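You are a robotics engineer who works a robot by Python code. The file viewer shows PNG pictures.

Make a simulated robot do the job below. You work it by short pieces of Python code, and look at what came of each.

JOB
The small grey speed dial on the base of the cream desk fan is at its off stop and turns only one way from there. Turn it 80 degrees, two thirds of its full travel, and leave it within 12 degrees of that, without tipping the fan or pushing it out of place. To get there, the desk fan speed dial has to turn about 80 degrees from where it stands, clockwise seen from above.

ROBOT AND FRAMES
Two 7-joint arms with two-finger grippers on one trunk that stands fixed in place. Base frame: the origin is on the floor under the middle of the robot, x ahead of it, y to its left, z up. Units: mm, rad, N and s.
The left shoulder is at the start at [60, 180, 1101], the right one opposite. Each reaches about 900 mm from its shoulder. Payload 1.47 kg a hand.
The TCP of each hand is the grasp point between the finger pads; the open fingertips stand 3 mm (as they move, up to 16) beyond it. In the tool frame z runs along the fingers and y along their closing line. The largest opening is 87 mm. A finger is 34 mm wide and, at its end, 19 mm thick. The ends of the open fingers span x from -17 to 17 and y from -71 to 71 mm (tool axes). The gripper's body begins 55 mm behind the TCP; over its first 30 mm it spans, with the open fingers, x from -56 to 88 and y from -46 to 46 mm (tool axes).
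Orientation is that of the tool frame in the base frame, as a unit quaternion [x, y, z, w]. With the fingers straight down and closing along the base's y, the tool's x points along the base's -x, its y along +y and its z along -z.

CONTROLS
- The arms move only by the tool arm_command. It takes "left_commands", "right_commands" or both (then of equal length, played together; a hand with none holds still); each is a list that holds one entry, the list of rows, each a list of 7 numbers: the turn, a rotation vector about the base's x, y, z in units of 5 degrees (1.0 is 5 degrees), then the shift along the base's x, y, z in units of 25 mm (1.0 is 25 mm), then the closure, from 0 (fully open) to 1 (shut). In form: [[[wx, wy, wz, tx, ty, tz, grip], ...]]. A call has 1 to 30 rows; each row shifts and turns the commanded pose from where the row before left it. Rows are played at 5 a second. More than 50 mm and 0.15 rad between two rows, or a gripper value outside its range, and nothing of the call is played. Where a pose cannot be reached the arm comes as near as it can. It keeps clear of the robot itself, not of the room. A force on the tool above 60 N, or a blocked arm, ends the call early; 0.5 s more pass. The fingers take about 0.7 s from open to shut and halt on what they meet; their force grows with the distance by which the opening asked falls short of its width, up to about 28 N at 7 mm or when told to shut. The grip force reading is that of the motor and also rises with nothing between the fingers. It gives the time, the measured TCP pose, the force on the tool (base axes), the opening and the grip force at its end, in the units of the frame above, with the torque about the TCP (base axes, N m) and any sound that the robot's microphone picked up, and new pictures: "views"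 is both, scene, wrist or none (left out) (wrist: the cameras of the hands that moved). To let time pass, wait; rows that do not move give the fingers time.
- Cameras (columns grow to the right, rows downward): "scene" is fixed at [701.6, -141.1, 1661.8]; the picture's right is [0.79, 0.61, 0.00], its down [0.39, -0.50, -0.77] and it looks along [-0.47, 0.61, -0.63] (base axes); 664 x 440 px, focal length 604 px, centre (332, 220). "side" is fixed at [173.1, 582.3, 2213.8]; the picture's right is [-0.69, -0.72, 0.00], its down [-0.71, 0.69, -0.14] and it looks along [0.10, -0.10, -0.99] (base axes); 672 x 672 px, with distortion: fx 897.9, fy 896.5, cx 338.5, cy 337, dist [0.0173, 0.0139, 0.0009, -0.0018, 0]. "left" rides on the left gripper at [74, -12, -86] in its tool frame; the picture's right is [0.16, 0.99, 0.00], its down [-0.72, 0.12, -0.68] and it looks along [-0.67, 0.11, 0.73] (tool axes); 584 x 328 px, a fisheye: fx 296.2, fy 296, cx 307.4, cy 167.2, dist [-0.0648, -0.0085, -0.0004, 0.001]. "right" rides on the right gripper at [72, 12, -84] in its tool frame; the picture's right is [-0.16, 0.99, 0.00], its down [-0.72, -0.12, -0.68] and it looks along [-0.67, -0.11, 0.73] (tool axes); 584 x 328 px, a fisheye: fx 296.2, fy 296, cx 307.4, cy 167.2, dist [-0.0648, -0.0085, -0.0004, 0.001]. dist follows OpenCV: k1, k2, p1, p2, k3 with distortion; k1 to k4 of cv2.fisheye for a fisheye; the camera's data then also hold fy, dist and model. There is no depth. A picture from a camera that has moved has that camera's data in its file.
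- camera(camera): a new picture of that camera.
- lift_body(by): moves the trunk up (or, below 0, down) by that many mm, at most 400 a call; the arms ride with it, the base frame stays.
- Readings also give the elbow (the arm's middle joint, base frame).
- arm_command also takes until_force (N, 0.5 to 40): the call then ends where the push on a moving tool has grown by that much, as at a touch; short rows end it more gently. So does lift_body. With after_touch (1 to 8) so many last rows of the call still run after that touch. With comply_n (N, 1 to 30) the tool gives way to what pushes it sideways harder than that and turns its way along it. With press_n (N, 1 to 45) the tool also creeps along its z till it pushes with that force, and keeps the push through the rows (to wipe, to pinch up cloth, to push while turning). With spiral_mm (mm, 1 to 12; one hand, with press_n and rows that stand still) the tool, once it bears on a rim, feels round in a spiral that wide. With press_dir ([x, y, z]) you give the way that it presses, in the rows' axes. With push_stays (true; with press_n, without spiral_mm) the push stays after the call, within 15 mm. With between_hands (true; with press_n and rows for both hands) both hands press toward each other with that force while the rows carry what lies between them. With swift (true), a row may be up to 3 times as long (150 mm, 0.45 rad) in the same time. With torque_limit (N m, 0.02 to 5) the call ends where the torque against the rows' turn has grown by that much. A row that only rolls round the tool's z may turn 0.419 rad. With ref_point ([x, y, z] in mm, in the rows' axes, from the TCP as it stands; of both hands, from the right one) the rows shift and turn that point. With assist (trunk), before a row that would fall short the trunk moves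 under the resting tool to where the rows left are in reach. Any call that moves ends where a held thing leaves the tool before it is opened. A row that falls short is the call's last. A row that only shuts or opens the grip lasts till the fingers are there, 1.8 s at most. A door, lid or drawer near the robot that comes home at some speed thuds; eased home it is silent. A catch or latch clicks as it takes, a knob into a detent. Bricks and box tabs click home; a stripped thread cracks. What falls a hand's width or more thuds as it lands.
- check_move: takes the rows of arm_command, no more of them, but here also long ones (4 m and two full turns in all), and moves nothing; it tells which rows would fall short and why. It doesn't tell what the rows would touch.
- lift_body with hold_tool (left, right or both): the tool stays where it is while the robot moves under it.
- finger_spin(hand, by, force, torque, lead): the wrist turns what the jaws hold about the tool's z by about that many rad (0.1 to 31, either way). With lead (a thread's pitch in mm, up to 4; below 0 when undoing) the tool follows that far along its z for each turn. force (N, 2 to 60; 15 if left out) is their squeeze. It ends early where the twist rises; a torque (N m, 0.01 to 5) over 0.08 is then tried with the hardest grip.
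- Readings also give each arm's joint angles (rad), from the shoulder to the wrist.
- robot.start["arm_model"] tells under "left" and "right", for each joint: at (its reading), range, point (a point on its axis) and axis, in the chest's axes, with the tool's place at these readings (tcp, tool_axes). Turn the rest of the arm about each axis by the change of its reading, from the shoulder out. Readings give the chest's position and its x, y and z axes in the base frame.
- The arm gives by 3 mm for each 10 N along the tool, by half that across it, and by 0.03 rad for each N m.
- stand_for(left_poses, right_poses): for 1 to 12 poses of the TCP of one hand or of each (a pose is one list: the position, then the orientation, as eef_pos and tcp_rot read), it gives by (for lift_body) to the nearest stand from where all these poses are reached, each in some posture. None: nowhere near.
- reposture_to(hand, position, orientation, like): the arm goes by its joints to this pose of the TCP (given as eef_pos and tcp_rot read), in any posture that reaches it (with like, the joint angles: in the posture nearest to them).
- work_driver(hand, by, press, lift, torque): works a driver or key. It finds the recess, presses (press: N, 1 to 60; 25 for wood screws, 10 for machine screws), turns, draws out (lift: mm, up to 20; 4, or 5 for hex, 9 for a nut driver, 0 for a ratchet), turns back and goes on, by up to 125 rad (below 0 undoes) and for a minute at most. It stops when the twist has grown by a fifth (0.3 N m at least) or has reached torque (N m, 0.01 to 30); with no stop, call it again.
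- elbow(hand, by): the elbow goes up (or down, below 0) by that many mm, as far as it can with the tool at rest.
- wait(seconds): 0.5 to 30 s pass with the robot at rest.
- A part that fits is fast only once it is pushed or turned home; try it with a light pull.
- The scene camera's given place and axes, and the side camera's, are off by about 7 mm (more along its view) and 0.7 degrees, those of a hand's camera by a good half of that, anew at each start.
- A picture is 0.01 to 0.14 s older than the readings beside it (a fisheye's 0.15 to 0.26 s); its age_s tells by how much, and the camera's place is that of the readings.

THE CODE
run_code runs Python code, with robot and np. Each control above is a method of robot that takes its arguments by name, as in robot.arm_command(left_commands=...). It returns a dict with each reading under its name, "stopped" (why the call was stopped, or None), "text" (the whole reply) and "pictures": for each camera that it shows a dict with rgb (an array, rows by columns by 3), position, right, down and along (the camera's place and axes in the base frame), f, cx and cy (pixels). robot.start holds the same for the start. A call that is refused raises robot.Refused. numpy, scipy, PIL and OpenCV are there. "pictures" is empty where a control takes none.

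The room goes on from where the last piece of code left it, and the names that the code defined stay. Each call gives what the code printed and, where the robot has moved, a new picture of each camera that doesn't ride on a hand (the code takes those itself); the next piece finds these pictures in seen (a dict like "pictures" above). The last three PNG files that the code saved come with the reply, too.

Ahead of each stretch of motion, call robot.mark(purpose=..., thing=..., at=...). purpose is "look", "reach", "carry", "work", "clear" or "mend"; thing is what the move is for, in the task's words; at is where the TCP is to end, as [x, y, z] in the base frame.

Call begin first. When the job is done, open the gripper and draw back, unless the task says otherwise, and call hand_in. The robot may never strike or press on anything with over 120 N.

Request:
begin()

```text
The code runs in /workdir/runs/start0.
t: 0.0
left_eef_pos: [299.9, 353.4, 1304.8]
left_tcp_rot: [0.0, 1.0, 0.001, 0.0]
left_force: [0.4, -0.3, 0.1]
left_torque: [0.01, -0.01, -0.03]
left_width: 87.0
left_grasp_force: 0.0
left_joint angles: [0.192, -0.344, 0.047, 1.796, -0.332, 1.632, -0.178]
left_elbow: [-26.6, 283.5, 1444.4]
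right_eef_pos: [464.4, 19.0, 1267.6]
right_tcp_rot: [0.001, 1.0, 0.0, 0.0]
right_force: [0.7, -0.2, -0.1]
right_torque: [0.0, 0.01, 0.0]
right_width: 86.7
right_grasp_force: 0.1
right_joint angles: [-0.59, 0.398, 0.089, 1.44, -0.305, 1.532, 0.723]
right_elbow: [204.8, -193.9, 1435.3]
trunk travel left (down, up): [-100.0, 130.0]
chest position: [29.4, 0.3, 1100.2]
chest axes: [[1.0, -0.0002, 0.0], [0.0002, 1.0, 0.0], [0.0, 0.0, 1.0]]
at 0 s; pictures: scene, side
```

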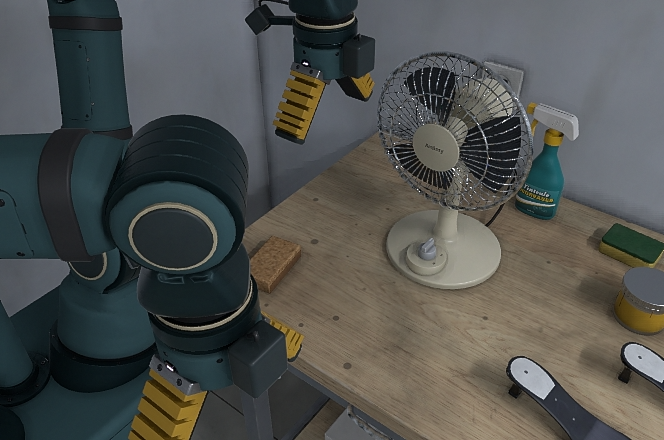

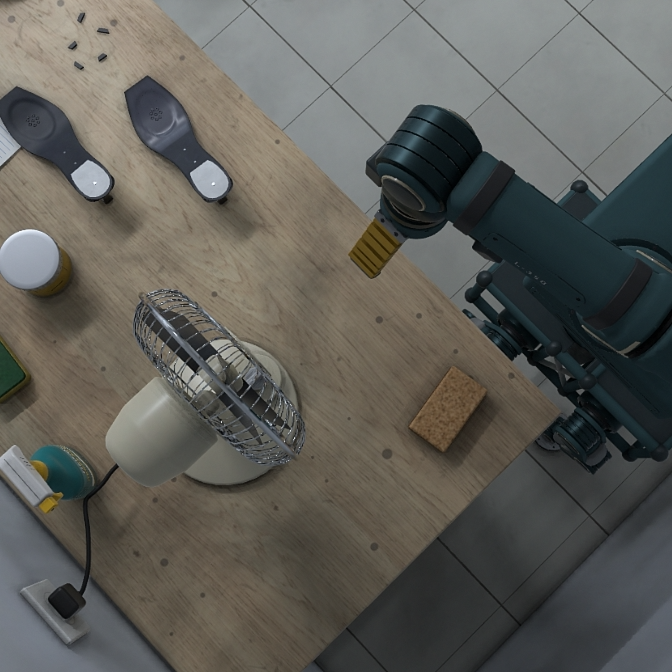

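```python
from PIL import Image
import cv2, json
print(robot.start.keys())
print(robot.start['arm_model'])
P=robot.start['pictures']
for k,v in P.items():
    print(k,{a:b for a,b in v.items() if a!='rgb'})
im=Image.fromarray(P['scene']['rgb']).crop((370,190,520,300)).resize((1200,880),Image.BICUBIC); im.save('a.png')
l=robot.camera(camera='left'); r=robot.camera(camera='right')
print(l['text'])
Image.fromarray(l['pictures']['left']['rgb']).resize((1168,656),Image.BICUBIC).save('l.png')
Image.fromarray(r['pictures']['right']['rgb']).resize((1168,656),Image.BICUBIC).save('r.png')
for k,v in l['pictures'].items():
    print(k,{a:b for a,b in v.items() if a!='rgb'})
for k,v in r['pictures'].items():
    print(k,{a:b for a,b in v.items() if a!='rgb'})
```

```text
dict_keys(['stopped', 'text', 't', 'left_eef_pos', 'left_tcp_rot', 'left_force', 'left_torque', 'left_width', 'left_grasp_force', 'left_joint angles', 'left_elbow', 'right_eef_pos', 'right_tcp_rot', 'right_force', 'right_torque', 'right_width', 'right_grasp_force', 'right_joint angles', 'right_elbow', 'trunk travel left (down, up)', 'chest position', 'chest axes', 'pictures', 'arm_model'])
{'left': {'at': [0.19164, -0.34435, 0.0466, 1.79647, -0.33091, 1.63223, -0.1775], 'range': [[-2.25147, 2.25147], [-1.46608, 2.05949], [-2.56563, 2.56563], [0.03491, 2.56563], [-2.86234, 2.86234], [-2.00713, 2.00713], [-3.00197, 3.00197]], 'point': [[30.0, 122.9, -155.6], [30.0, 179.7, 0.0], [-6.2, 208.4, 99.0], [-55.6, 284.2, 340.1], [45.7, 314.8, 382.1], [270.2, 355.0, 396.1], [270.2, 355.0, 326.1]], 'axis': [[0.0, 0.3429, 0.9394], [-0.1904, 0.9222, -0.3366], [0.3313, -0.2624, -0.9063], [-0.1472, 0.9344, -0.3244], [-0.9825, -0.1761, -0.0613], [-0.1764, 0.9843, 0.0], [0.0, 0.0, 1.0]], 'slides': [False, False, False, False, False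, False, False], 'tcp': [270.2, 355.0, 203.7], 'tool_axes': [[-1.0, 0.0001, 0.0], [0.0001, 1.0, 0.0], [0.0, 0.0, -1.0]]}, 'right': {'at': [-0.59044, 0.39776, 0.08831, 1.43972, -0.30491, 1.53275, 0.72239], 'range': [[-2.25147, 2.25147], [-1.46608, 2.05949], [-2.56563, 2.56563], [0.03491, 2.56563], [-2.86234, 2.86234], [-2.00713, 2.00713], [-3.00197, 3.00197]], 'point': [[30.0, -122.9, -155.6], [30.0, -179.7, 0.0], [65.1, -192.1, 102.7], [173.9, -195.4, 336.1], [263.0, -132.0, 367.8], [434.3, 19.0, 359.1], [434.3, 19.0, 289.1]], 'axis': [[0.0, 0.3429, -0.9394], [-0.5567, 0.7804, 0.2849], [0.3219, -0.1135, 0.94], [-0.6221, 0.723, 0.3003], [0.7497, 0.6607, -0.0378], [-0.6612, 0.7502, 0.0003], [0.0, 0.0004, -1.0]], 'slides': [False, False, False, False, False, False, False], 'tcp': [434.3, 19.1, 166.7], 'tool_axes': [[-1.0, 0.0, 0.0], [0.0, 1.0, 0.0004], [0.0, 0.0004, -1.0]]}}
scene {'position': array([ 701.6, -141.1, 1661.8]), 'right': array([0.7896, 0.6136, 0.    ]), 'down': array([ 0.3893, -0.5009, -0.773 ]), 'along': array([-0.4744,  0.6104, -0.6343]), 'f': 604.4, 'cx': 332.0, 'cy': 220.0, 'age_s': 0.048}
right {'position': array([ 391.6,   30.5, 1352.7]), 'right': array([1.586e-01, 9.873e-01, 1.000e-04]), 'down': array([ 0.7229, -0.1162,  0.681 ]), 'along': array([ 0.6725, -0.1079, -0.7322]), 'f': 296.2, 'cx': 307.4, 'cy': 167.2, 'fy': 296.0, 'dist': array([-0.0648, -0.0085, -0.0004,  0.001 ]), 'model': 'fisheye', 'age_s': 0.235}
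left {'position': array([ 226.8,  344.3, 1389.9]), 'right': array([-1.575e-01,  9.875e-01,  4.000e-04]), 'down': array([0.7239, 0.1152, 0.6802]), 'along': array([ 0.6717,  0.1073, -0.733 ]), 'f': 296.2, 'cx': 307.4, 'cy': 167.2, 'fy': 296.0, 'dist': array([-0.0648, -0.0085, -0.0004,  0.001 ]), 'model': 'fisheye', 'age_s': 0.223}
side {'position': array([ 173.1,  582.3, 2213.8]), 'right': array([-0.6936, -0.7203,  0.    ]), 'down': array([-0.7133,  0.6869, -0.1392]), 'along': array([ 0.1003, -0.0966, -0.9903]), 'f': 897.9, 'cx': 338.5, 'cy': 337.0, 'fy': 896.5, 'dist': array([ 0.0173,  0.0139,  0.0009, -0.0018,  0.    ]), 'model': 'radial', 'age_s': 0.045}
taken
left {'position': array([ 226.8,  344.3, 1389.9]), 'right': array([-1.575e-01,  9.875e-01,  4.000e-04]), 'down': array([0.7239, 0.1152, 0.6802]), 'along': array([ 0.6717,  0.1073, -0.733 ]), 'f': 296.2, 'cx': 307.4, 'cy': 167.2, 'fy': 296.0, 'dist': array([-0.0648, -0.0085, -0.0004,  0.001 ]), 'model': 'fisheye', 'age_s': 0.223}
right {'position': array([ 391.6,   30.5, 1352.7]), 'right': array([1.586e-01, 9.873e-01, 1.000e-04]), 'down': array([ 0.7229, -0.1162,  0.681 ]), 'along': array([ 0.6725, -0.1079, -0.7322]), 'f': 296.2, 'cx': 307.4, 'cy': 167.2, 'fy': 296.0, 'dist': array([-0.0648, -0.0085, -0.0004,  0.001 ]), 'model': 'fisheye', 'age_s': 0.235}
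at 0 s; pictures: a.png, l.png, r.png
```

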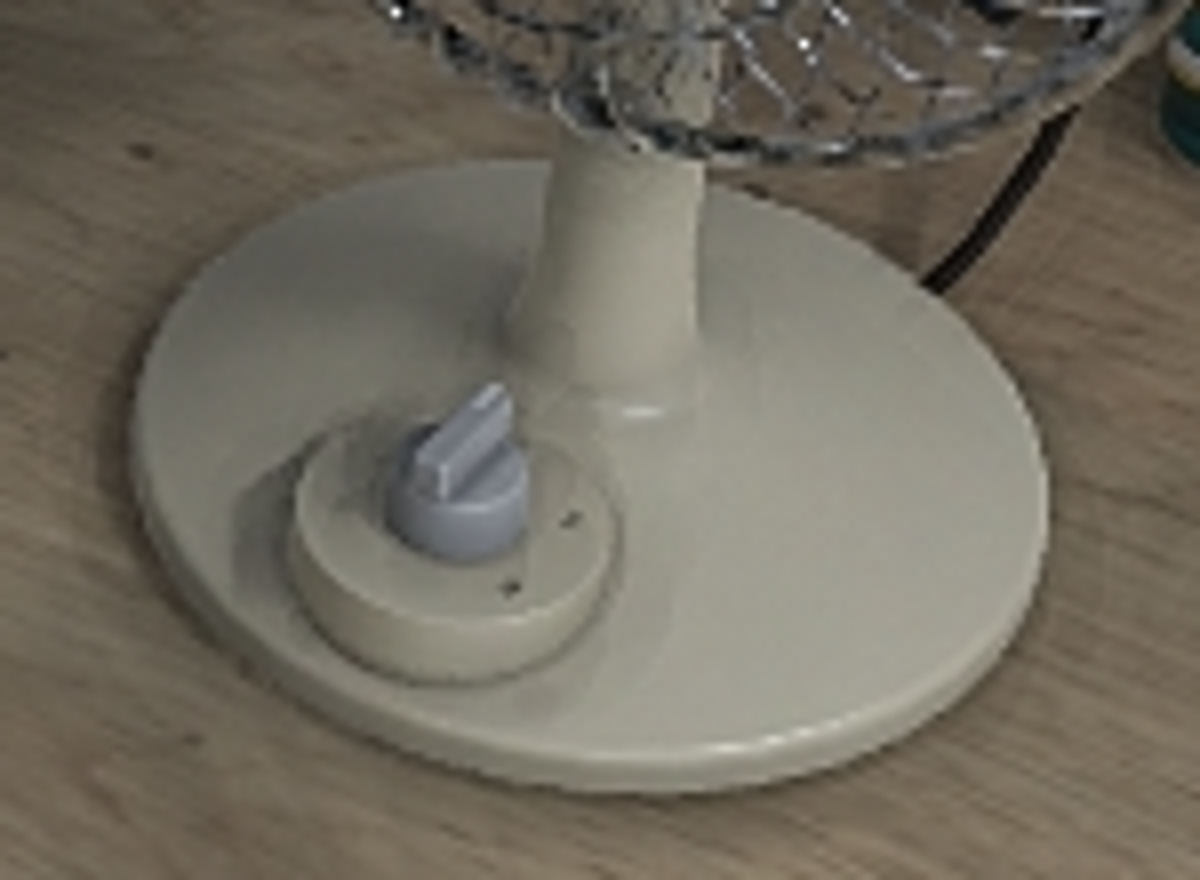

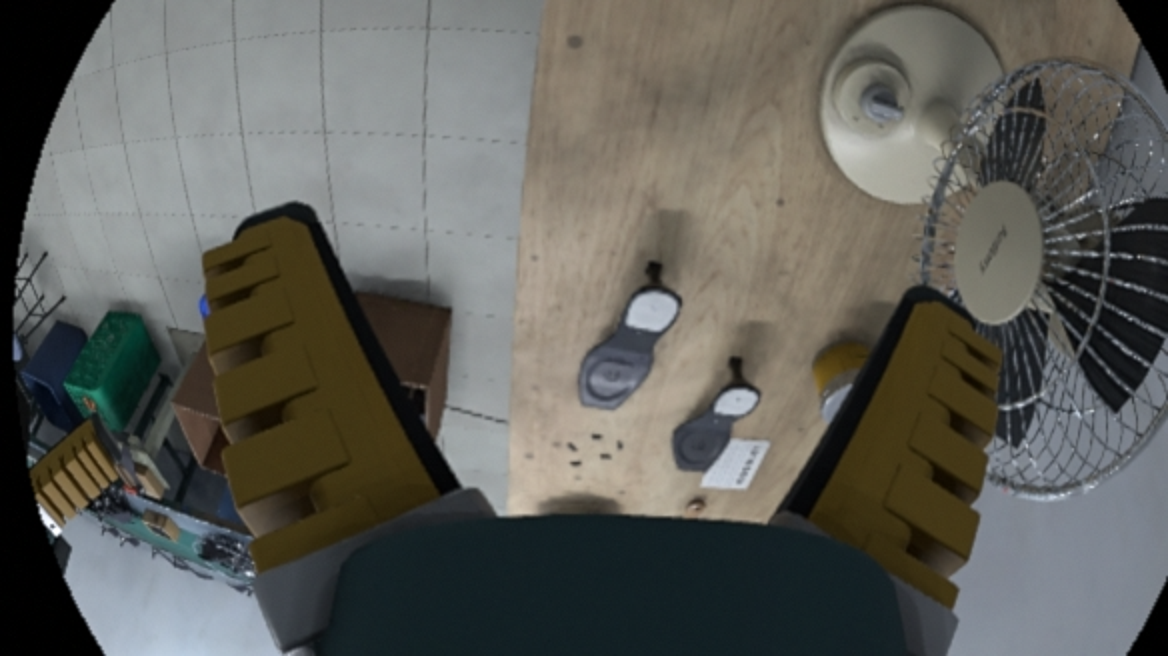

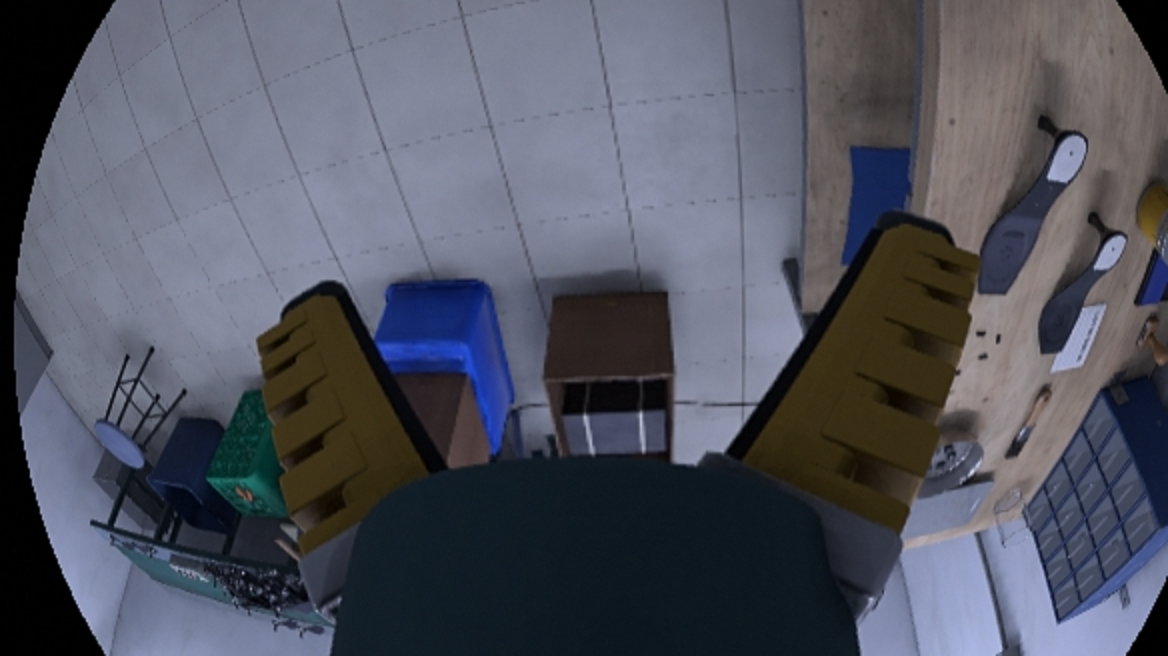

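```python
from scipy.spatial.transform import Rotation as Rot
from scipy.optimize import least_squares
def camR(c): return np.array([c['right'],c['down'],c['along']],float)
def proj(c,X):
    X=np.atleast_2d(np.array(X,float)); p=(X-np.array(c['position']))@camR(c).T
    fx=c['f']; fy=c.get('fy',fx); m=c.get('model')
    if m=='fisheye':
        r=np.hypot(p[:,0],p[:,1]); th=np.arctan2(r,p[:,2]); k=c['dist']
        td=th*(1+k[0]*th**2+k[1]*th**4+k[2]*th**6+k[3]*th**8)
        x=p[:,0]/r*td; y=p[:,1]/r*td
    else:
        x=p[:,0]/p[:,2]; y=p[:,1]/p[:,2]
        if m=='radial':
            k1,k2,p1,p2,k3=c['dist']; r2=x*x+y*y; s=1+k1*r2+k2*r2**2+k3*r2**3
            x,y=x*s+2*p1*x*y+p2*(r2+2*x*x), y*s+p1*(r2+2*y*y)+2*p2*x*y
    return np.c_[fx*x+c['cx'],fy*y+c['cy']]
def ray(c,u,v):
    fx=c['f']; fy=c.get('fy',fx); m=c.get('model')
    x=(u-c['cx'])/fx; y=(v-c['cy'])/fy
    if m=='fisheye':
        td=np.hypot(x,y); k=c['dist']; th=td
        for i in range(30): th=td/(1+k[0]*th**2+k[1]*th**4+k[2]*th**6+k[3]*th**8)
        d=np.array([x/td*np.sin(th),y/td*np.sin(th),np.cos(th)])
    elif m=='radial':
        K=np.array([[fx,0,c['cx']],[0,fy,c['cy']],[0,0,1]])
        q=cv2.undistortPoints(np.array([[[u,v]]],float),K,np.array(c['dist']))[0,0]; d=np.array([q[0],q[1],1])
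    else: d=np.array([x,y,1])
    d=camR(c).T@d; return d/np.linalg.norm(d)
def tri(obs):
    A=np.zeros((3,3)); b=np.zeros(3)
    for c,u,v in obs:
        d=ray(c,u,v); M=np.eye(3)-np.outer(d,d); A+=M; b+=M@np.array(c['position'])
    X=np.linalg.solve(A,b)
    return X,[np.round(proj(c,X)[0]-[u,v],1) for c,u,v in obs]
def onz(c,u,v,z):
    d=ray(c,u,v); p=np.array(c['position']); return p+d*(z-p[2])/d[2]
def crop(c,box,s,name,pts=None):
    im=Image.fromarray(c['rgb']).crop(box).resize(((box[2]-box[0])*s,(box[3]-box[1])*s),Image.BICUBIC)
    a=np.array(im).copy()
    if pts is not None:
        for p in pts:
            cv2.circle(a,(int(round((p[0]-box[0]+.5)*s)),int(round((p[1]-box[1]+.5)*s))),2,(255,0,0),-1)
    Image.fromarray(a).save(name)
S0=P['scene']; D0=P['side']; L0=l['pictures']['left']
crop(L0,(400,0,520,110),9,'l.png')
crop(D0,(90,270,330,510),4,'d.png')
crop(S0,(360,30,600,300),4,'s.png')
```

```text
at 0 s; pictures: l.png, d.png, s.png
```

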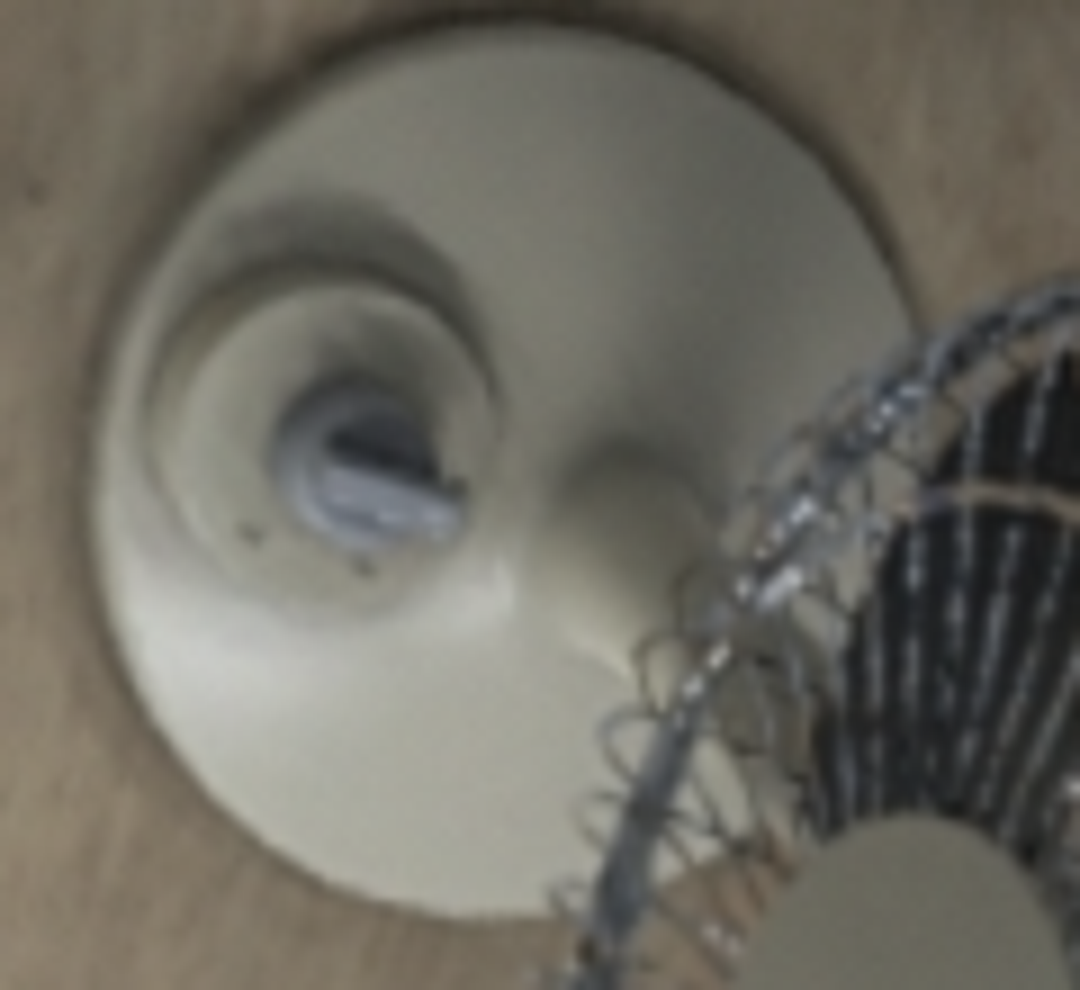

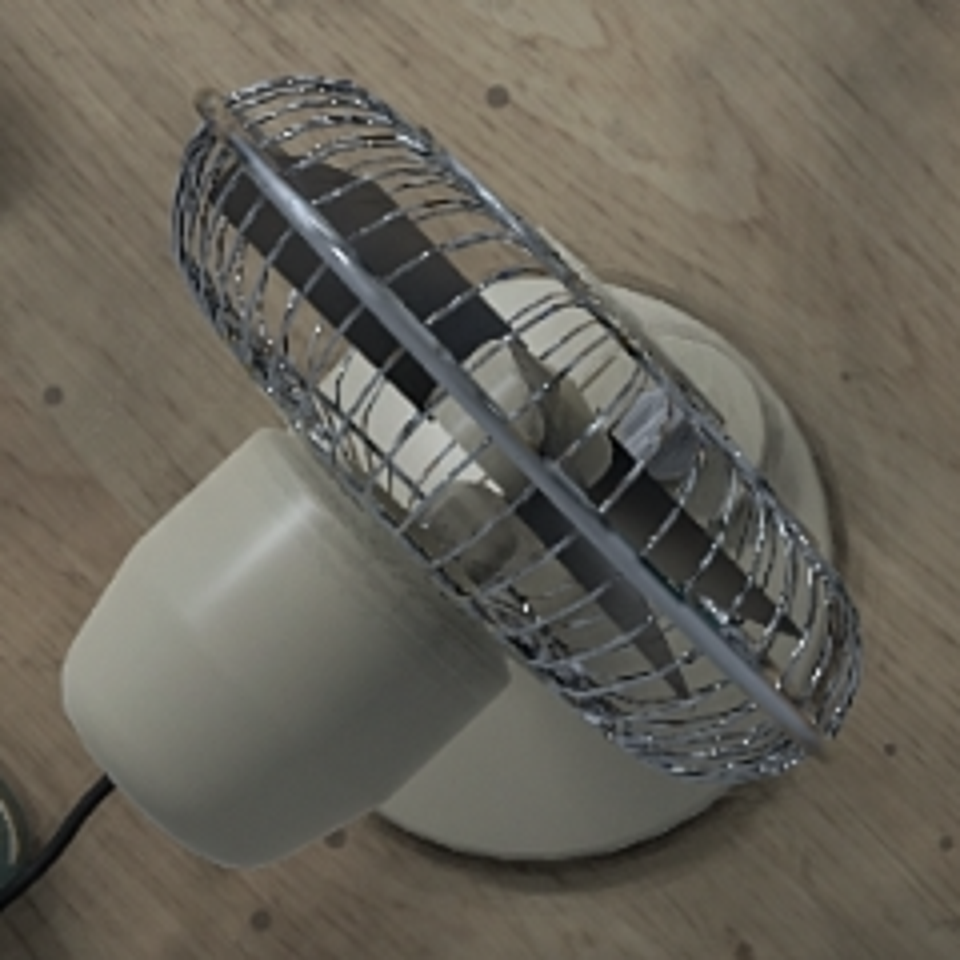

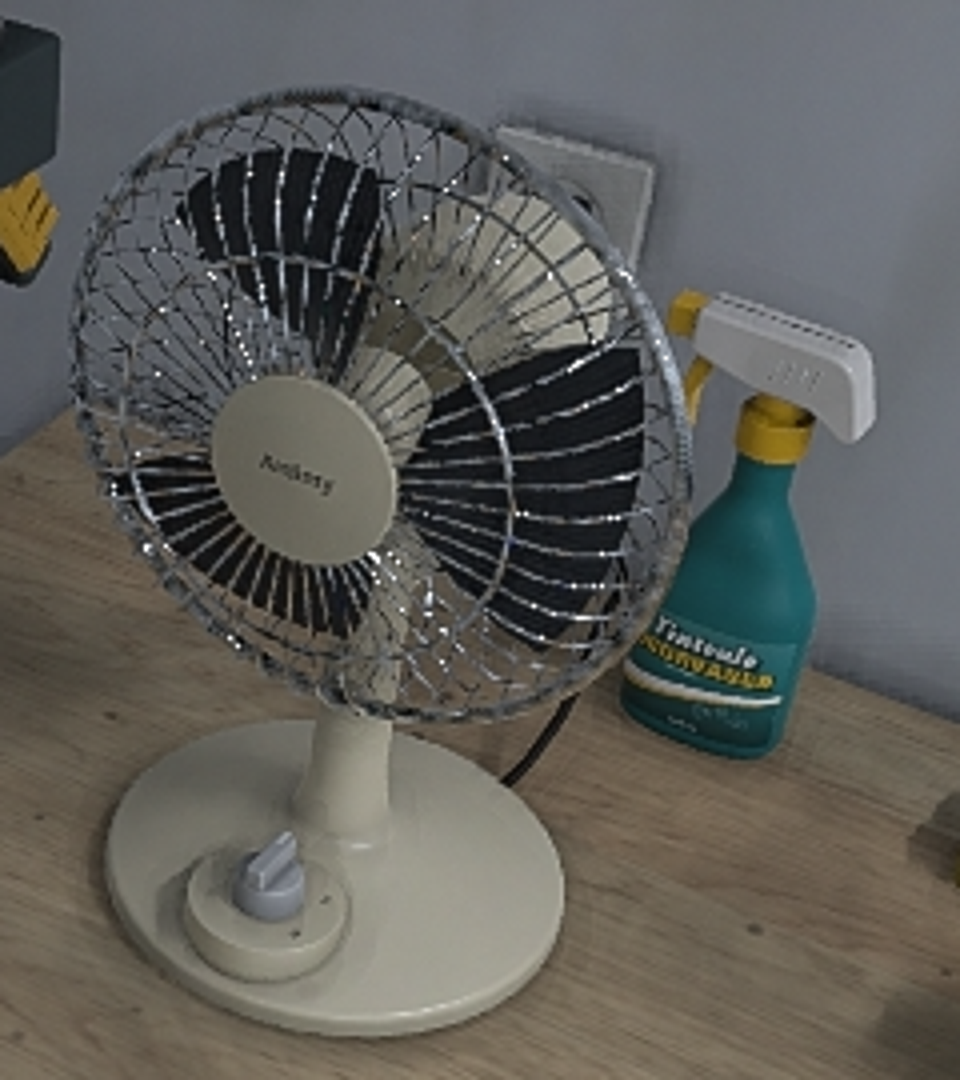

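```python
np.set_printoptions(suppress=True,precision=1,linewidth=150)
def sa(x,y): return (370+x/8-.5,190+y/8-.5)
def ss(x,y): return (360+x/4-.5,30+y/4-.5)
def ll(x,y): return (400+x/9-.5,0+y/9-.5)
def dd(x,y): return (90+x/4-.5,270+y/4-.5)
print('m2',tri([(S0,*sa(571,519)),(L0,*ll(364,568))]))
print('m3',tri([(S0,*sa(511,587)),(L0,*ll(252,535))]))
print('fin near',tri([(S0,*sa(431,463)),(L0,*ll(330,485))]))
print('fin far',tri([(S0,*sa(497,387)),(L0,*ll(458,525))]))
print('podium top c',tri([(S0,*sa(455,525)),(L0,*ll(335,450))]))
print('badge',tri([(S0,*ss(302,470)),(L0,998/2-.5,252/2-.5)]))
print('fin side',tri([(S0,*sa(464,425)),(L0,*ll(394,505)),(D0,*dd(645,425))]))
# table knots
print('knot',tri([(S0,*ss(754,929)),(L0,780/2-.5,202/2-.5),(D0,*dd(497,96))]))
print('knot',tri([(S0,348,365),(L0,574/2-.5,42/2-.5)]))
```

```text
m2 (array([363.6, 610.3, 923.2]), [array([-0.9,  0.6]), array([0.7, 0.9])])
m3 (array([364. , 583.5, 922.8]), [array([-0.9,  0.5]), array([0.7, 0.8])])
fin near (array([341.6, 582.5, 948.3]), [array([-0.7,  0.4]), array([0.6, 0.7])])
fin far (array([340.7, 611.8, 949.6]), [array([-0.8,  0.5]), array([0.6, 0.8])])
podium top c (array([341.8, 597.2, 918.7]), [array([-0.9,  0.6]), array([0.7, 0.9])])
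badge (array([ 341.4,  581.2, 1158.2]), [array([ 0.1, -0.2]), array([-0.1, -0.2])])
fin side (array([343.4, 589.3, 957.1]), [array([-1.5, -0.2]), array([-1.6,  2.4]), array([-0. ,  2.7])])
knot (array([486.9, 557.3, 982.2]), [array([-52.8,  16.2]), array([13.9, 30.1]), array([-18.4,  -6.3])])
knot (array([358.7, 332.5, 888.4]), [array([-3.2,  0.7]), array([1.8, 2.2])])
at 0 s; pictures: none, as the robot has not moved
```

```python
def ortho(c,z,x0,x1,y0,y1,s):
    xs=np.arange(x0,x1,1/s); ys=np.arange(y1,y0,-1/s)
    X,Y=np.meshgrid(xs,ys); p=proj(c,np.c_[X.ravel(),Y.ravel(),np.full(X.size,z)])
    return cv2.remap(np.ascontiguousarray(c['rgb']),p[:,0].reshape(X.shape).astype('f4'),p[:,1].reshape(X.shape).astype('f4'),cv2.INTER_CUBIC)
for n,c in (('s',S0),('d',D0),('l',L0)):
    Image.fromarray(ortho(c,888,50,750,250,850,1.5)).save(n+'.png')
```

```text
at 0 s; pictures: s.png, d.png, l.png
```

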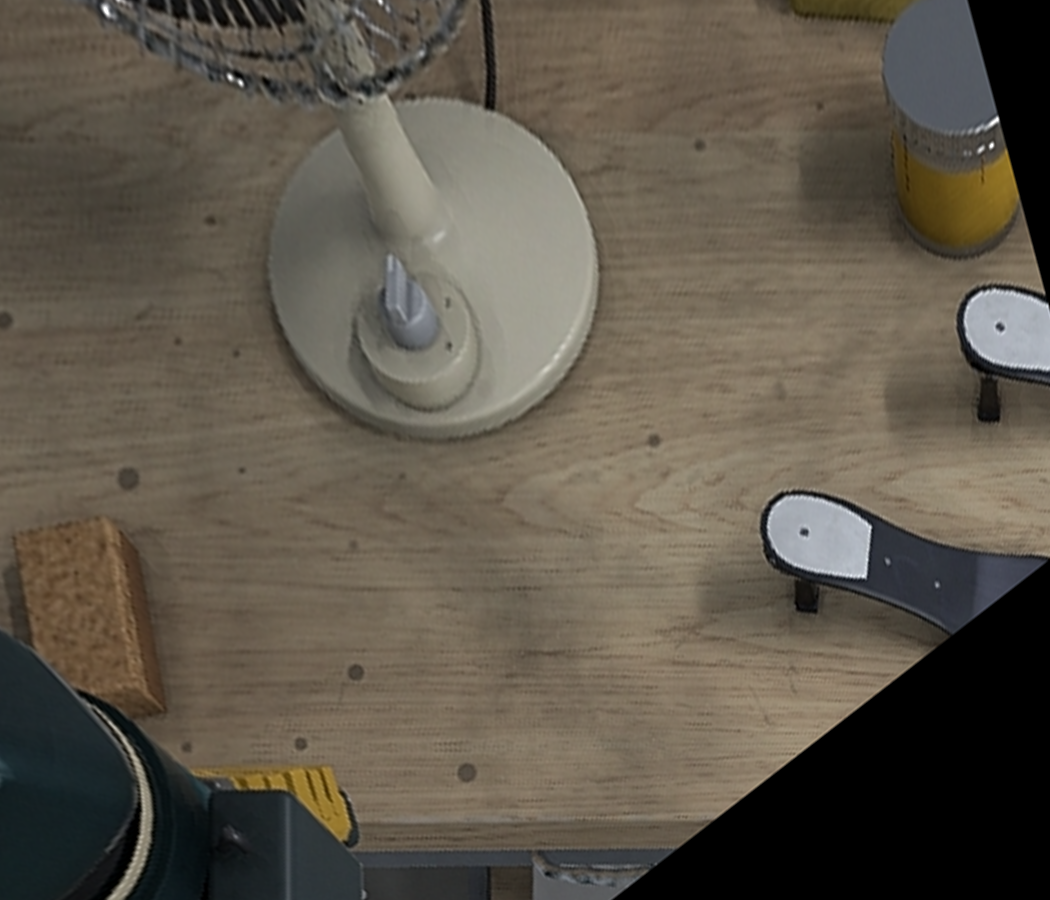

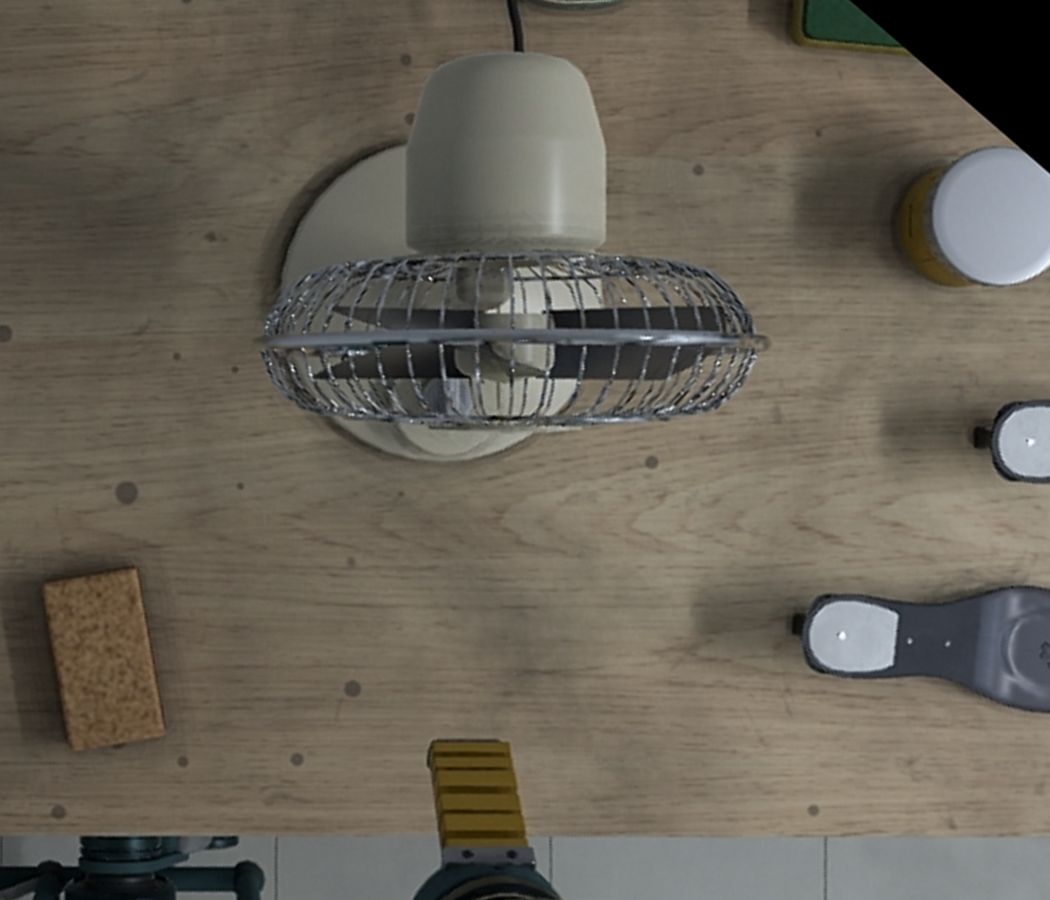

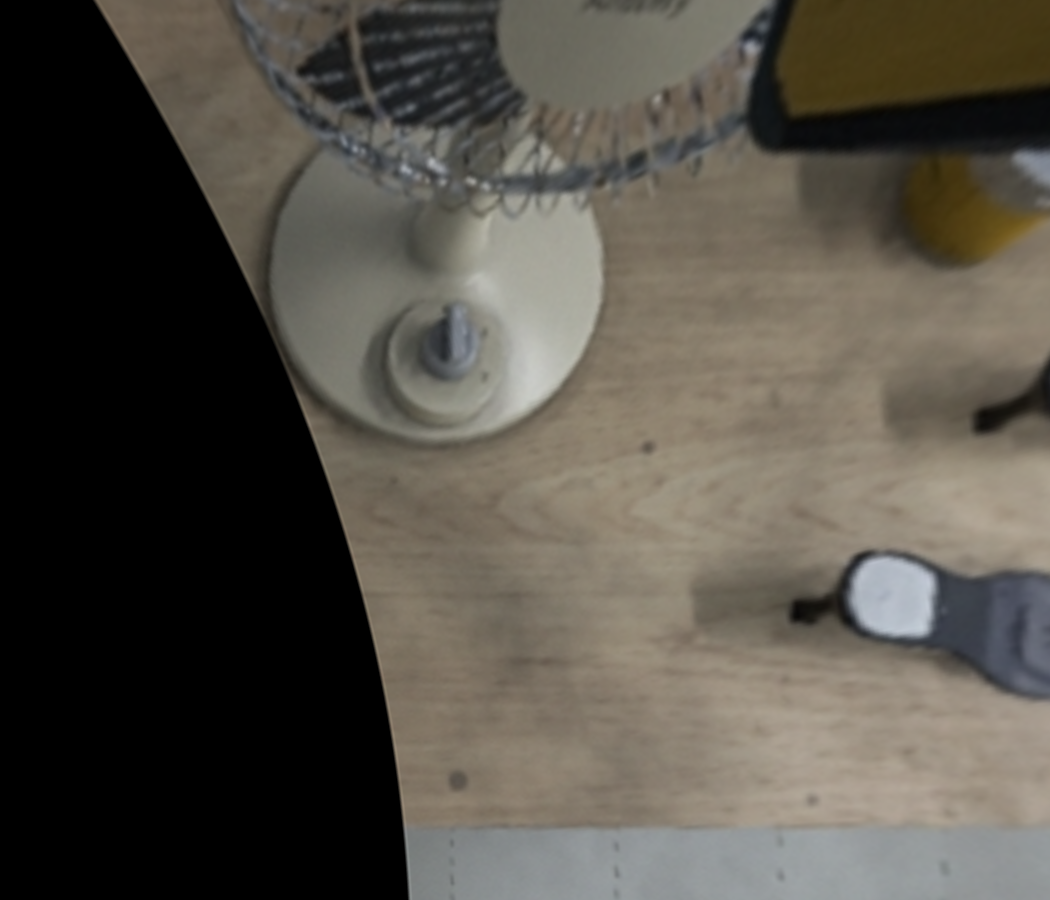

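```python
def o2p(c,x,y): return tuple(proj(c,[50+x/1.5,850-y/1.5,888])[0])
tab=[ # scene, side, left
((654,440),(651,462),(647,447)),
((467,772),None,(457,780)),
(None,(813,810),(812,800)),
((699,145),(698,170),None),
((210,220),(210,236),None),
((128,478),(126,492),None),
((356,672),(352,689),None),
((300,744),(296,759),None),
((187,747),(182,761),None),
((5,320),(4,333),None),
((241,470),(240,486),None),
((236,353),(234,369),None),
((819,106),(818,133),None)]
cams=[S0,D0,L0]
obs=[]
for t in tab: obs.append([(i,)+o2p(cams[i],*q) for i,q in enumerate(t) if q])
nt=len(obs)
obs+= [[(0,)+sa(571,519),(2,)+ll(364,568)],[(0,)+sa(511,587),(2,)+ll(252,535)],
 [(0,)+sa(431,463),(2,)+ll(330,485)],[(0,)+sa(497,387),(2,)+ll(458,525)],
 [(0,)+o2p(S0,804,532),(1,)+o2p(D0,842,635),(2,)+o2p(L0,883,595)],
 [(0,)+o2p(S0,1000,327),(1,)+o2p(D0,1031,441)],
 [(0,)+o2p(S0,937,585),(1,)+o2p(D0,948,643)],
 [(0,)+ss(302,470),(2,998/2-.5,252/2-.5)]]
def adj(c,d):
    c=dict(c); R=Rot.from_rotvec(d[3:]).as_matrix()
    c['position']=np.array(c['position'])+d[:3]
    for k in('right','down','along'): c[k]=R@np.array(c[k])
    return c
X0=np.array([tri([(cams[i],u,v) for i,u,v in o])[0] for o in obs])
sig=[(5,.008),(5,.008),(2.5,.005)]
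def res(p):
    cs=[adj(cams[i],p[6*i:6*i+6]) for i in range(3)]; zt=p[18]; X=p[19:].reshape(-1,3); r=[]
    for i in range(3): r+=list(p[6*i:6*i+3]/sig[i][0])+list(p[6*i+3:6*i+6]/sig[i][1])
    for j,o in enumerate(obs):
        for i,u,v in o: r+=list((proj(cs[i],X[j])[0]-[u,v])/.4)
        if j<nt: r.append((X[j,2]-zt)/.2)
    return np.array(r)
sol=least_squares(res,np.r_[np.zeros(18),888,X0.ravel()],loss='soft_l1',x_scale='jac')
p=sol.x; print('cost',sol.cost,'table',p[18])
for i in range(3): print(p[6*i:6*i+3],np.degrees(p[6*i+3:6*i+6]).round(2).tolist())
print(p[19:].reshape(-1,3)[nt:])
S1,D1,L1=[adj(cams[i],p[6*i:6*i+6]) for i in range(3)]
# rim fit
rimS=[ss(*q) for q in [(330,93),(200,127),(110,222),(76,350),(400,716),(500,712),(600,663),(668,570),(686,470),(658,340),(600,235),(430,113)]]
rimD=[dd(*q) for q in [(205,100),(300,215),(440,365),(560,483),(680,605),(822,748)]]
rimL=[ll(*q) for q in [(1060,305),(960,360),(880,420),(760,575),(690,700),(640,820),(605,930)]]+[(1060/2-.5,494/2-.5),(1130/2-.5,466/2-.5)]
def circ(q,n=720):
    t=np.linspace(0,2*np.pi,n); R=Rot.from_euler('zx',[q[4],q[5]]).as_matrix()
    return q[:3]+(R@np.array([q[3]*np.cos(t),0*t,q[3]*np.sin(t)])).T
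def rr(q):
    C=circ(q,3000); r=[]
    for c,pts in((S1,rimS),(D1,rimD),(L1,rimL)):
        pp=proj(c,C)
        r+=[np.min(np.linalg.norm(pp-np.array(a),axis=1)) for a in pts]
    return np.array(r)
s2=least_squares(rr,[341,620,1158,130,0,0],x_scale=[1,1,1,1,.01,.01],diff_step=None,loss='soft_l1'); rim=s2.x; print(rim[:4],np.degrees(rim[4:]),s2.fun)
crop(S1,(360,30,600,300),4,'s.png',proj(S1,circ(rim,100)))
```

```text
cost 3.5748033395007006 table 899.43167870614
[-5.2  0.4  0.2] [-0.07, 0.48, -0.19]
[-1.2  0.2  2.3] [0.16, 0.06, 0.2]
[ 1.4 -0.1 -0.6] [-0.02, -0.25, 0.07]
[[ 361.2  600.1  938. ]
 [ 361.6  574.   937.4]
 [ 339.7  572.8  962.7]
 [ 338.9  601.1  964.2]
 [ 587.1  439.5  955.9]
 [ 706.7  562.9  955.8]
 [ 666.5  431.1  924.2]
 [ 339.2  572.5 1166.8]]
[ 340.6  614.7 1167.2  131.2] [ 0.2 -0.5] [0.  0.8 0.7 1.1 0.5 0.1 0.4 0.1 0.1 0.6 0.3 0.  0.3 0.4 0.2 1.  0.8 1.3 0.1 0.5 0.1 0.4 0.  0.3 0.6 0.2 3. ]
at 0 s; pictures: s.png
```

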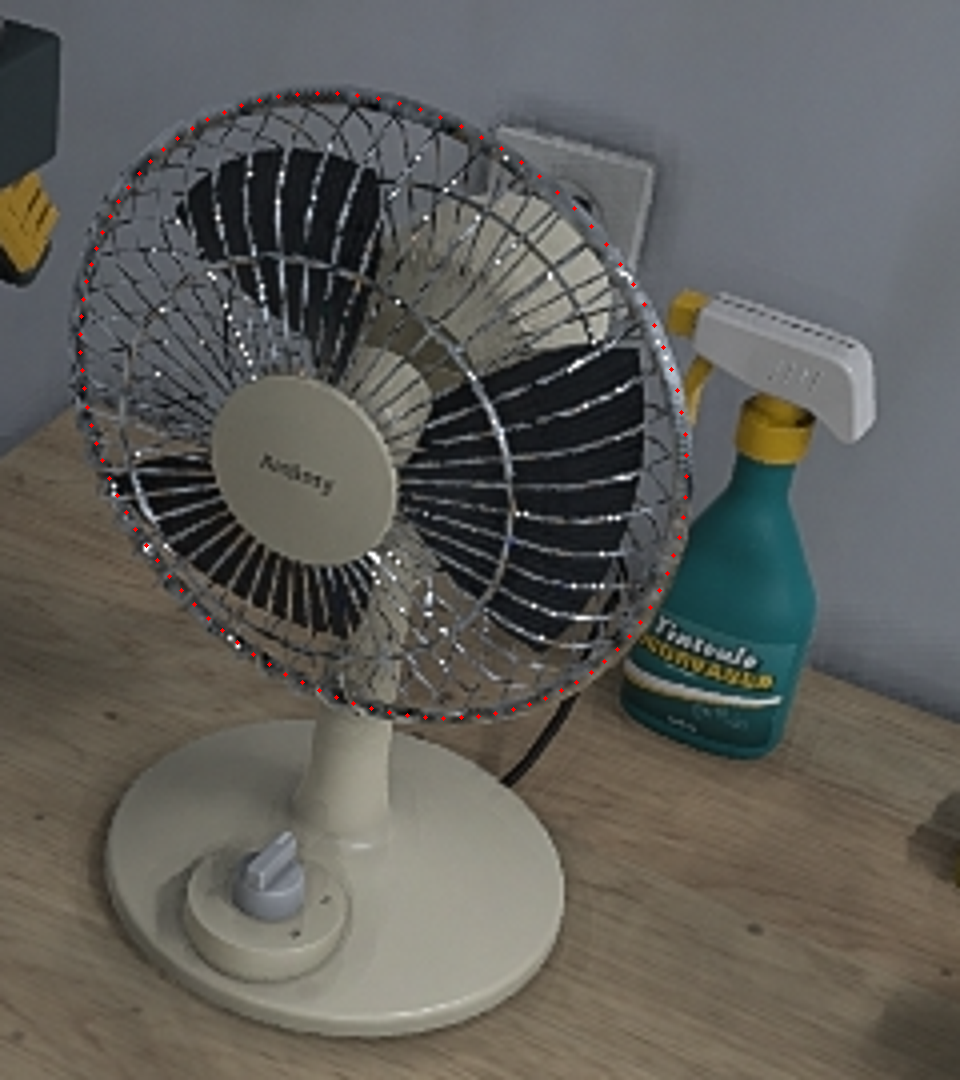

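```python
st=robot.start
def pose(r,h='left'): return np.array(r[h+'_eef_pos'],float),Rot.from_quat(r[h+'_tcp_rot'])
def box_edges(x0,x1,y0,y1,z0,z1,n=20):
    E=[];t=np.linspace(0,1,n)[:,None]
    import itertools
    V=np.array(list(itertools.product((x0,x1),(y0,y1),(z0,z1))),float)
    for i in range(8):
        for j in range(i+1,8):
            if (V[i]!=V[j]).sum()==1: E.append(V[i]+t*(V[j]-V[i]))
    return np.vstack(E)
pl,Rl=pose(st); pr,Rr=pose(st,'right')
B=box_edges(-56,88,-46,46,-85,-55)
crop(S1,(230,0,400,160),6,'s.png',proj(S1,pl+Rl.apply(B)))
crop(S1,(110,230,320,440),5,'r.png',proj(S1,pr+Rr.apply(B)))
crop(D1,(330,90,520,290),5,'d.png',proj(D1,pl+Rl.apply(B)))
```

```text
at 0 s; pictures: s.png, r.png, d.png
```

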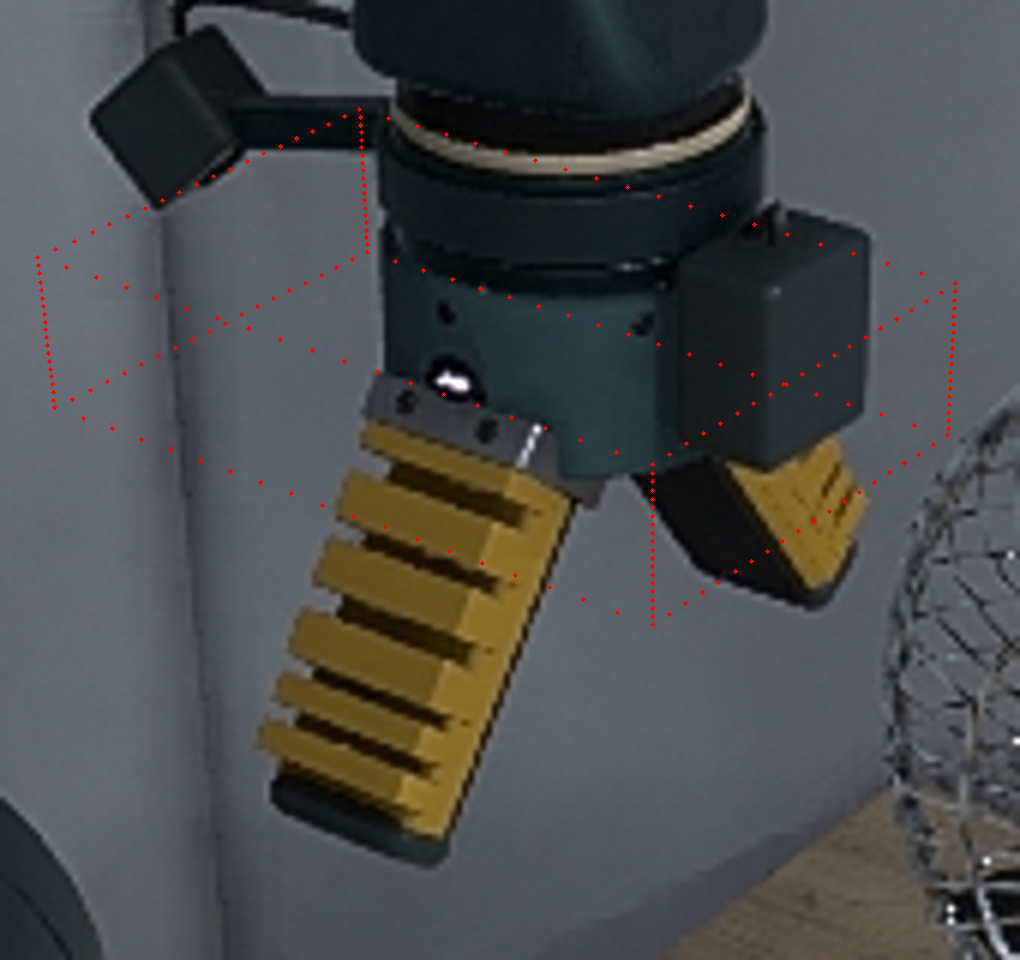

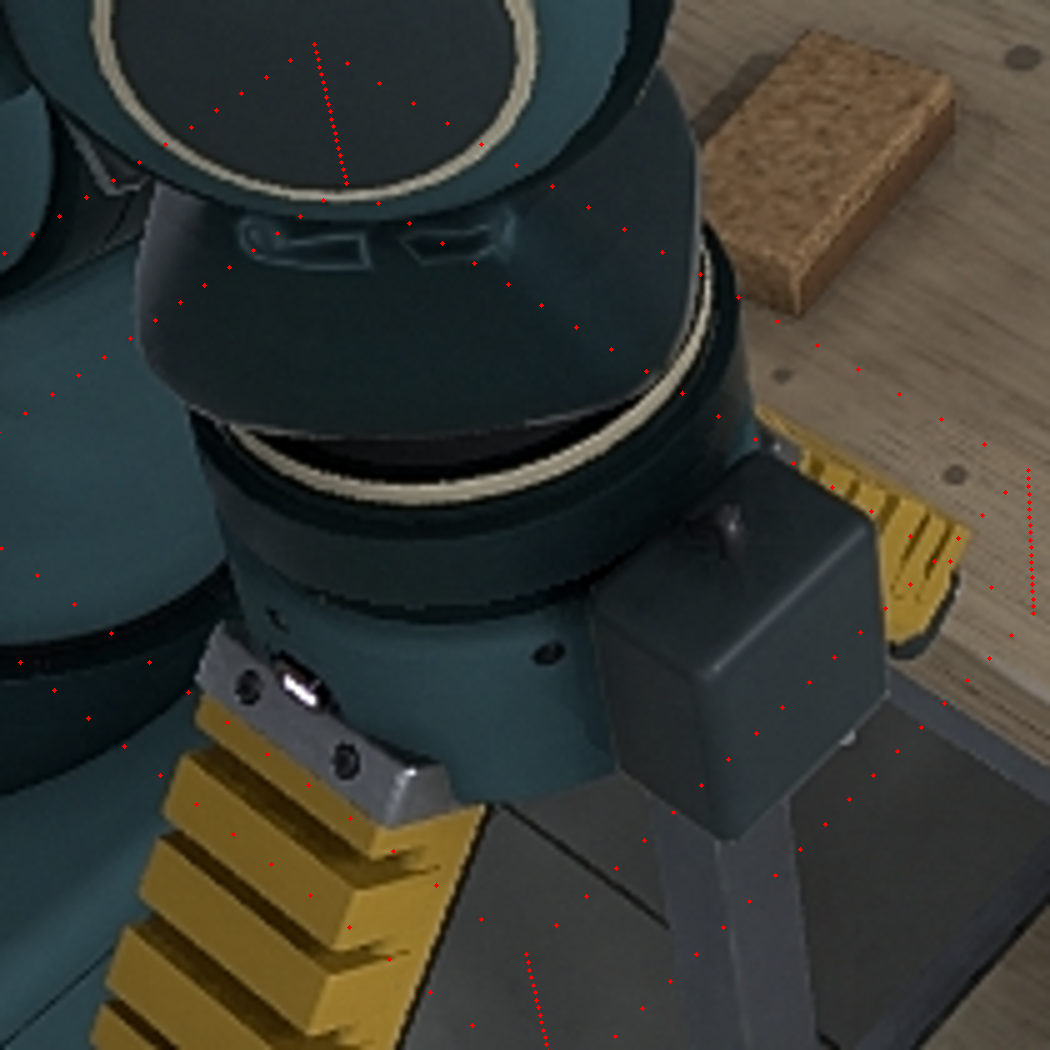

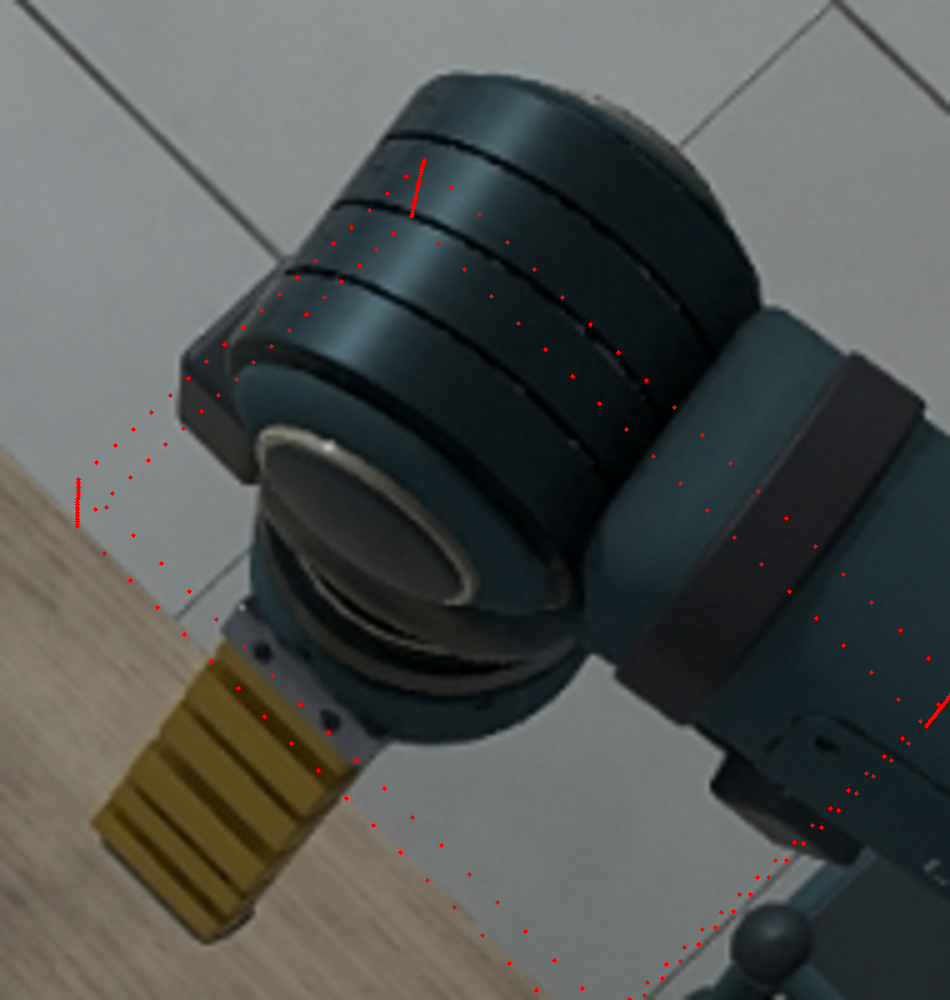

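```python
def onplane_tool(c,u,v,pos,R,x=17):
    o=R.inv().apply(np.array(c['position'])-pos); d=R.inv().apply(ray(c,u,v))
    return o+d*(x-o[0])/d[0]
for q in [(312,210),(290,203),(243,225),(462,488),(385,345),(912,288),(935,288),(965,308),(780,512),(845,400),(203,255),(250,555)]:
    print(q,onplane_tool(L0,q[0]/2-.5,q[1]/2-.5,pl,Rl))
crop(L0,(90,90,270,300),5,'a.png'); crop(L0,(370,130,520,320),5,'b.png')
def cyl(r,z0,z1,n=24,m=8):
    t=np.linspace(0,2*np.pi,n,endpoint=False)
    return np.vstack([np.c_[r*np.cos(t),r*np.sin(t),np.full(n,z)] for z in np.linspace(z0,z1,m)])
HB=np.vstack([cyl(37,-55,-120),box_edges(-56,-30,-17,17,-102,-60,6),box_edges(66,98,-27,3,-110,-74,5),cyl(42,-120,-150),cyl(62,-150,-245)])
crop(S1,(230,0,400,160),6,'s.png',proj(S1,pl+Rl.apply(HB)))
def Rtool(az,al):
    # az: direction (deg, base) from the dial toward the wrist; al: tilt from vertical; camera below
    return Rot.from_euler('z',az-180,degrees=True)*Rot.from_euler('y',-al,degrees=True)*Rot.from_quat([0,1,0,0])
print(Rtool(-90,50).as_matrix().round(2).tolist())
th=np.linspace(0,2*np.pi,180); prof=[(134,0),(134,-3),(129,-8),(126,-18),(120,-28),(110,-35),(95,-39),(80,-41),(60,-42),(40,-43),(20,-43),(0,-43)]
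prof=np.array(prof,float); pf=np.c_[np.interp(np.linspace(0,11,45),range(12),prof[:,0]),np.interp(np.linspace(0,11,45),range(12),prof[:,1])]
CG=np.vstack([np.c_[rim[0]+r*np.cos(th),np.full(th.size,rim[1]+s*dy),rim[2]+r*np.sin(th)] for r,dy in pf for s in(1,-1)])
from scipy.spatial import cKDTree
KT=cKDTree(CG)
for al in (35,40,45,50,55,60):
    a=np.radians(al); z=941+14*np.cos(a)+17*np.sin(a)
    print(al,round(z),[(az,round(KT.query(np.array([339.3,587,z])+Rtool(az,al).apply(HB))[0].min())) for az in(-30,-50,-70,-90,-110,-130,-150,-170)],'table',round((z+Rtool(-90,al).apply(HB)[:,2]).min()-900))
```

```text
(312, 210) [ 17.  -57.    0.5]
(290, 203) [ 17.  -63.1   2.5]
(243, 225) [ 17.  -70.   -5.8]
(462, 488) [ 17.  -17.1 -51.5]
(385, 345) [ 17.  -31.6 -31.2]
(912, 288) [17.  61.1  0.9]
(935, 288) [17.  68.6  2.7]
(965, 308) [17.  74.9 -2.5]
(780, 512) [ 17.   19.7 -51.3]
(845, 400) [ 17.  34. -32.]
(203, 255) [ 17.  -74.  -15.6]
(250, 555) [ 17.  -39.6 -65.2]
[[0.0, -1.0, -0.0], [-0.64, -0.0, 0.77], [-0.77, -0.0, -0.64]]
35 962 [(-30, 1), (-50, 1), (-70, 1), (-90, 1), (-110, 0), (-130, 1), (-150, 1), (-170, 1)] table 67
40 963 [(-30, 1), (-50, 1), (-70, 1), (-90, 1), (-110, 1), (-130, 1), (-150, 1), (-170, 1)] table 56
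45 963 [(-30, 1), (-50, 1), (-70, 2), (-90, 3), (-110, 2), (-130, 1), (-150, 1), (-170, 1)] table 46
50 963 [(-30, 1), (-50, 2), (-70, 5), (-90, 10), (-110, 6), (-130, 2), (-150, 1), (-170, 1)] table 36
55 963 [(-30, 1), (-50, 6), (-70, 11), (-90, 16), (-110, 12), (-130, 7), (-150, 2), (-170, 1)] table 25
60 963 [(-30, 6), (-50, 11), (-70, 18), (-90, 23), (-110, 18), (-130, 12), (-150, 7), (-170, 1)] table 15
at 0 s; pictures: a.png, b.png, s.png
```

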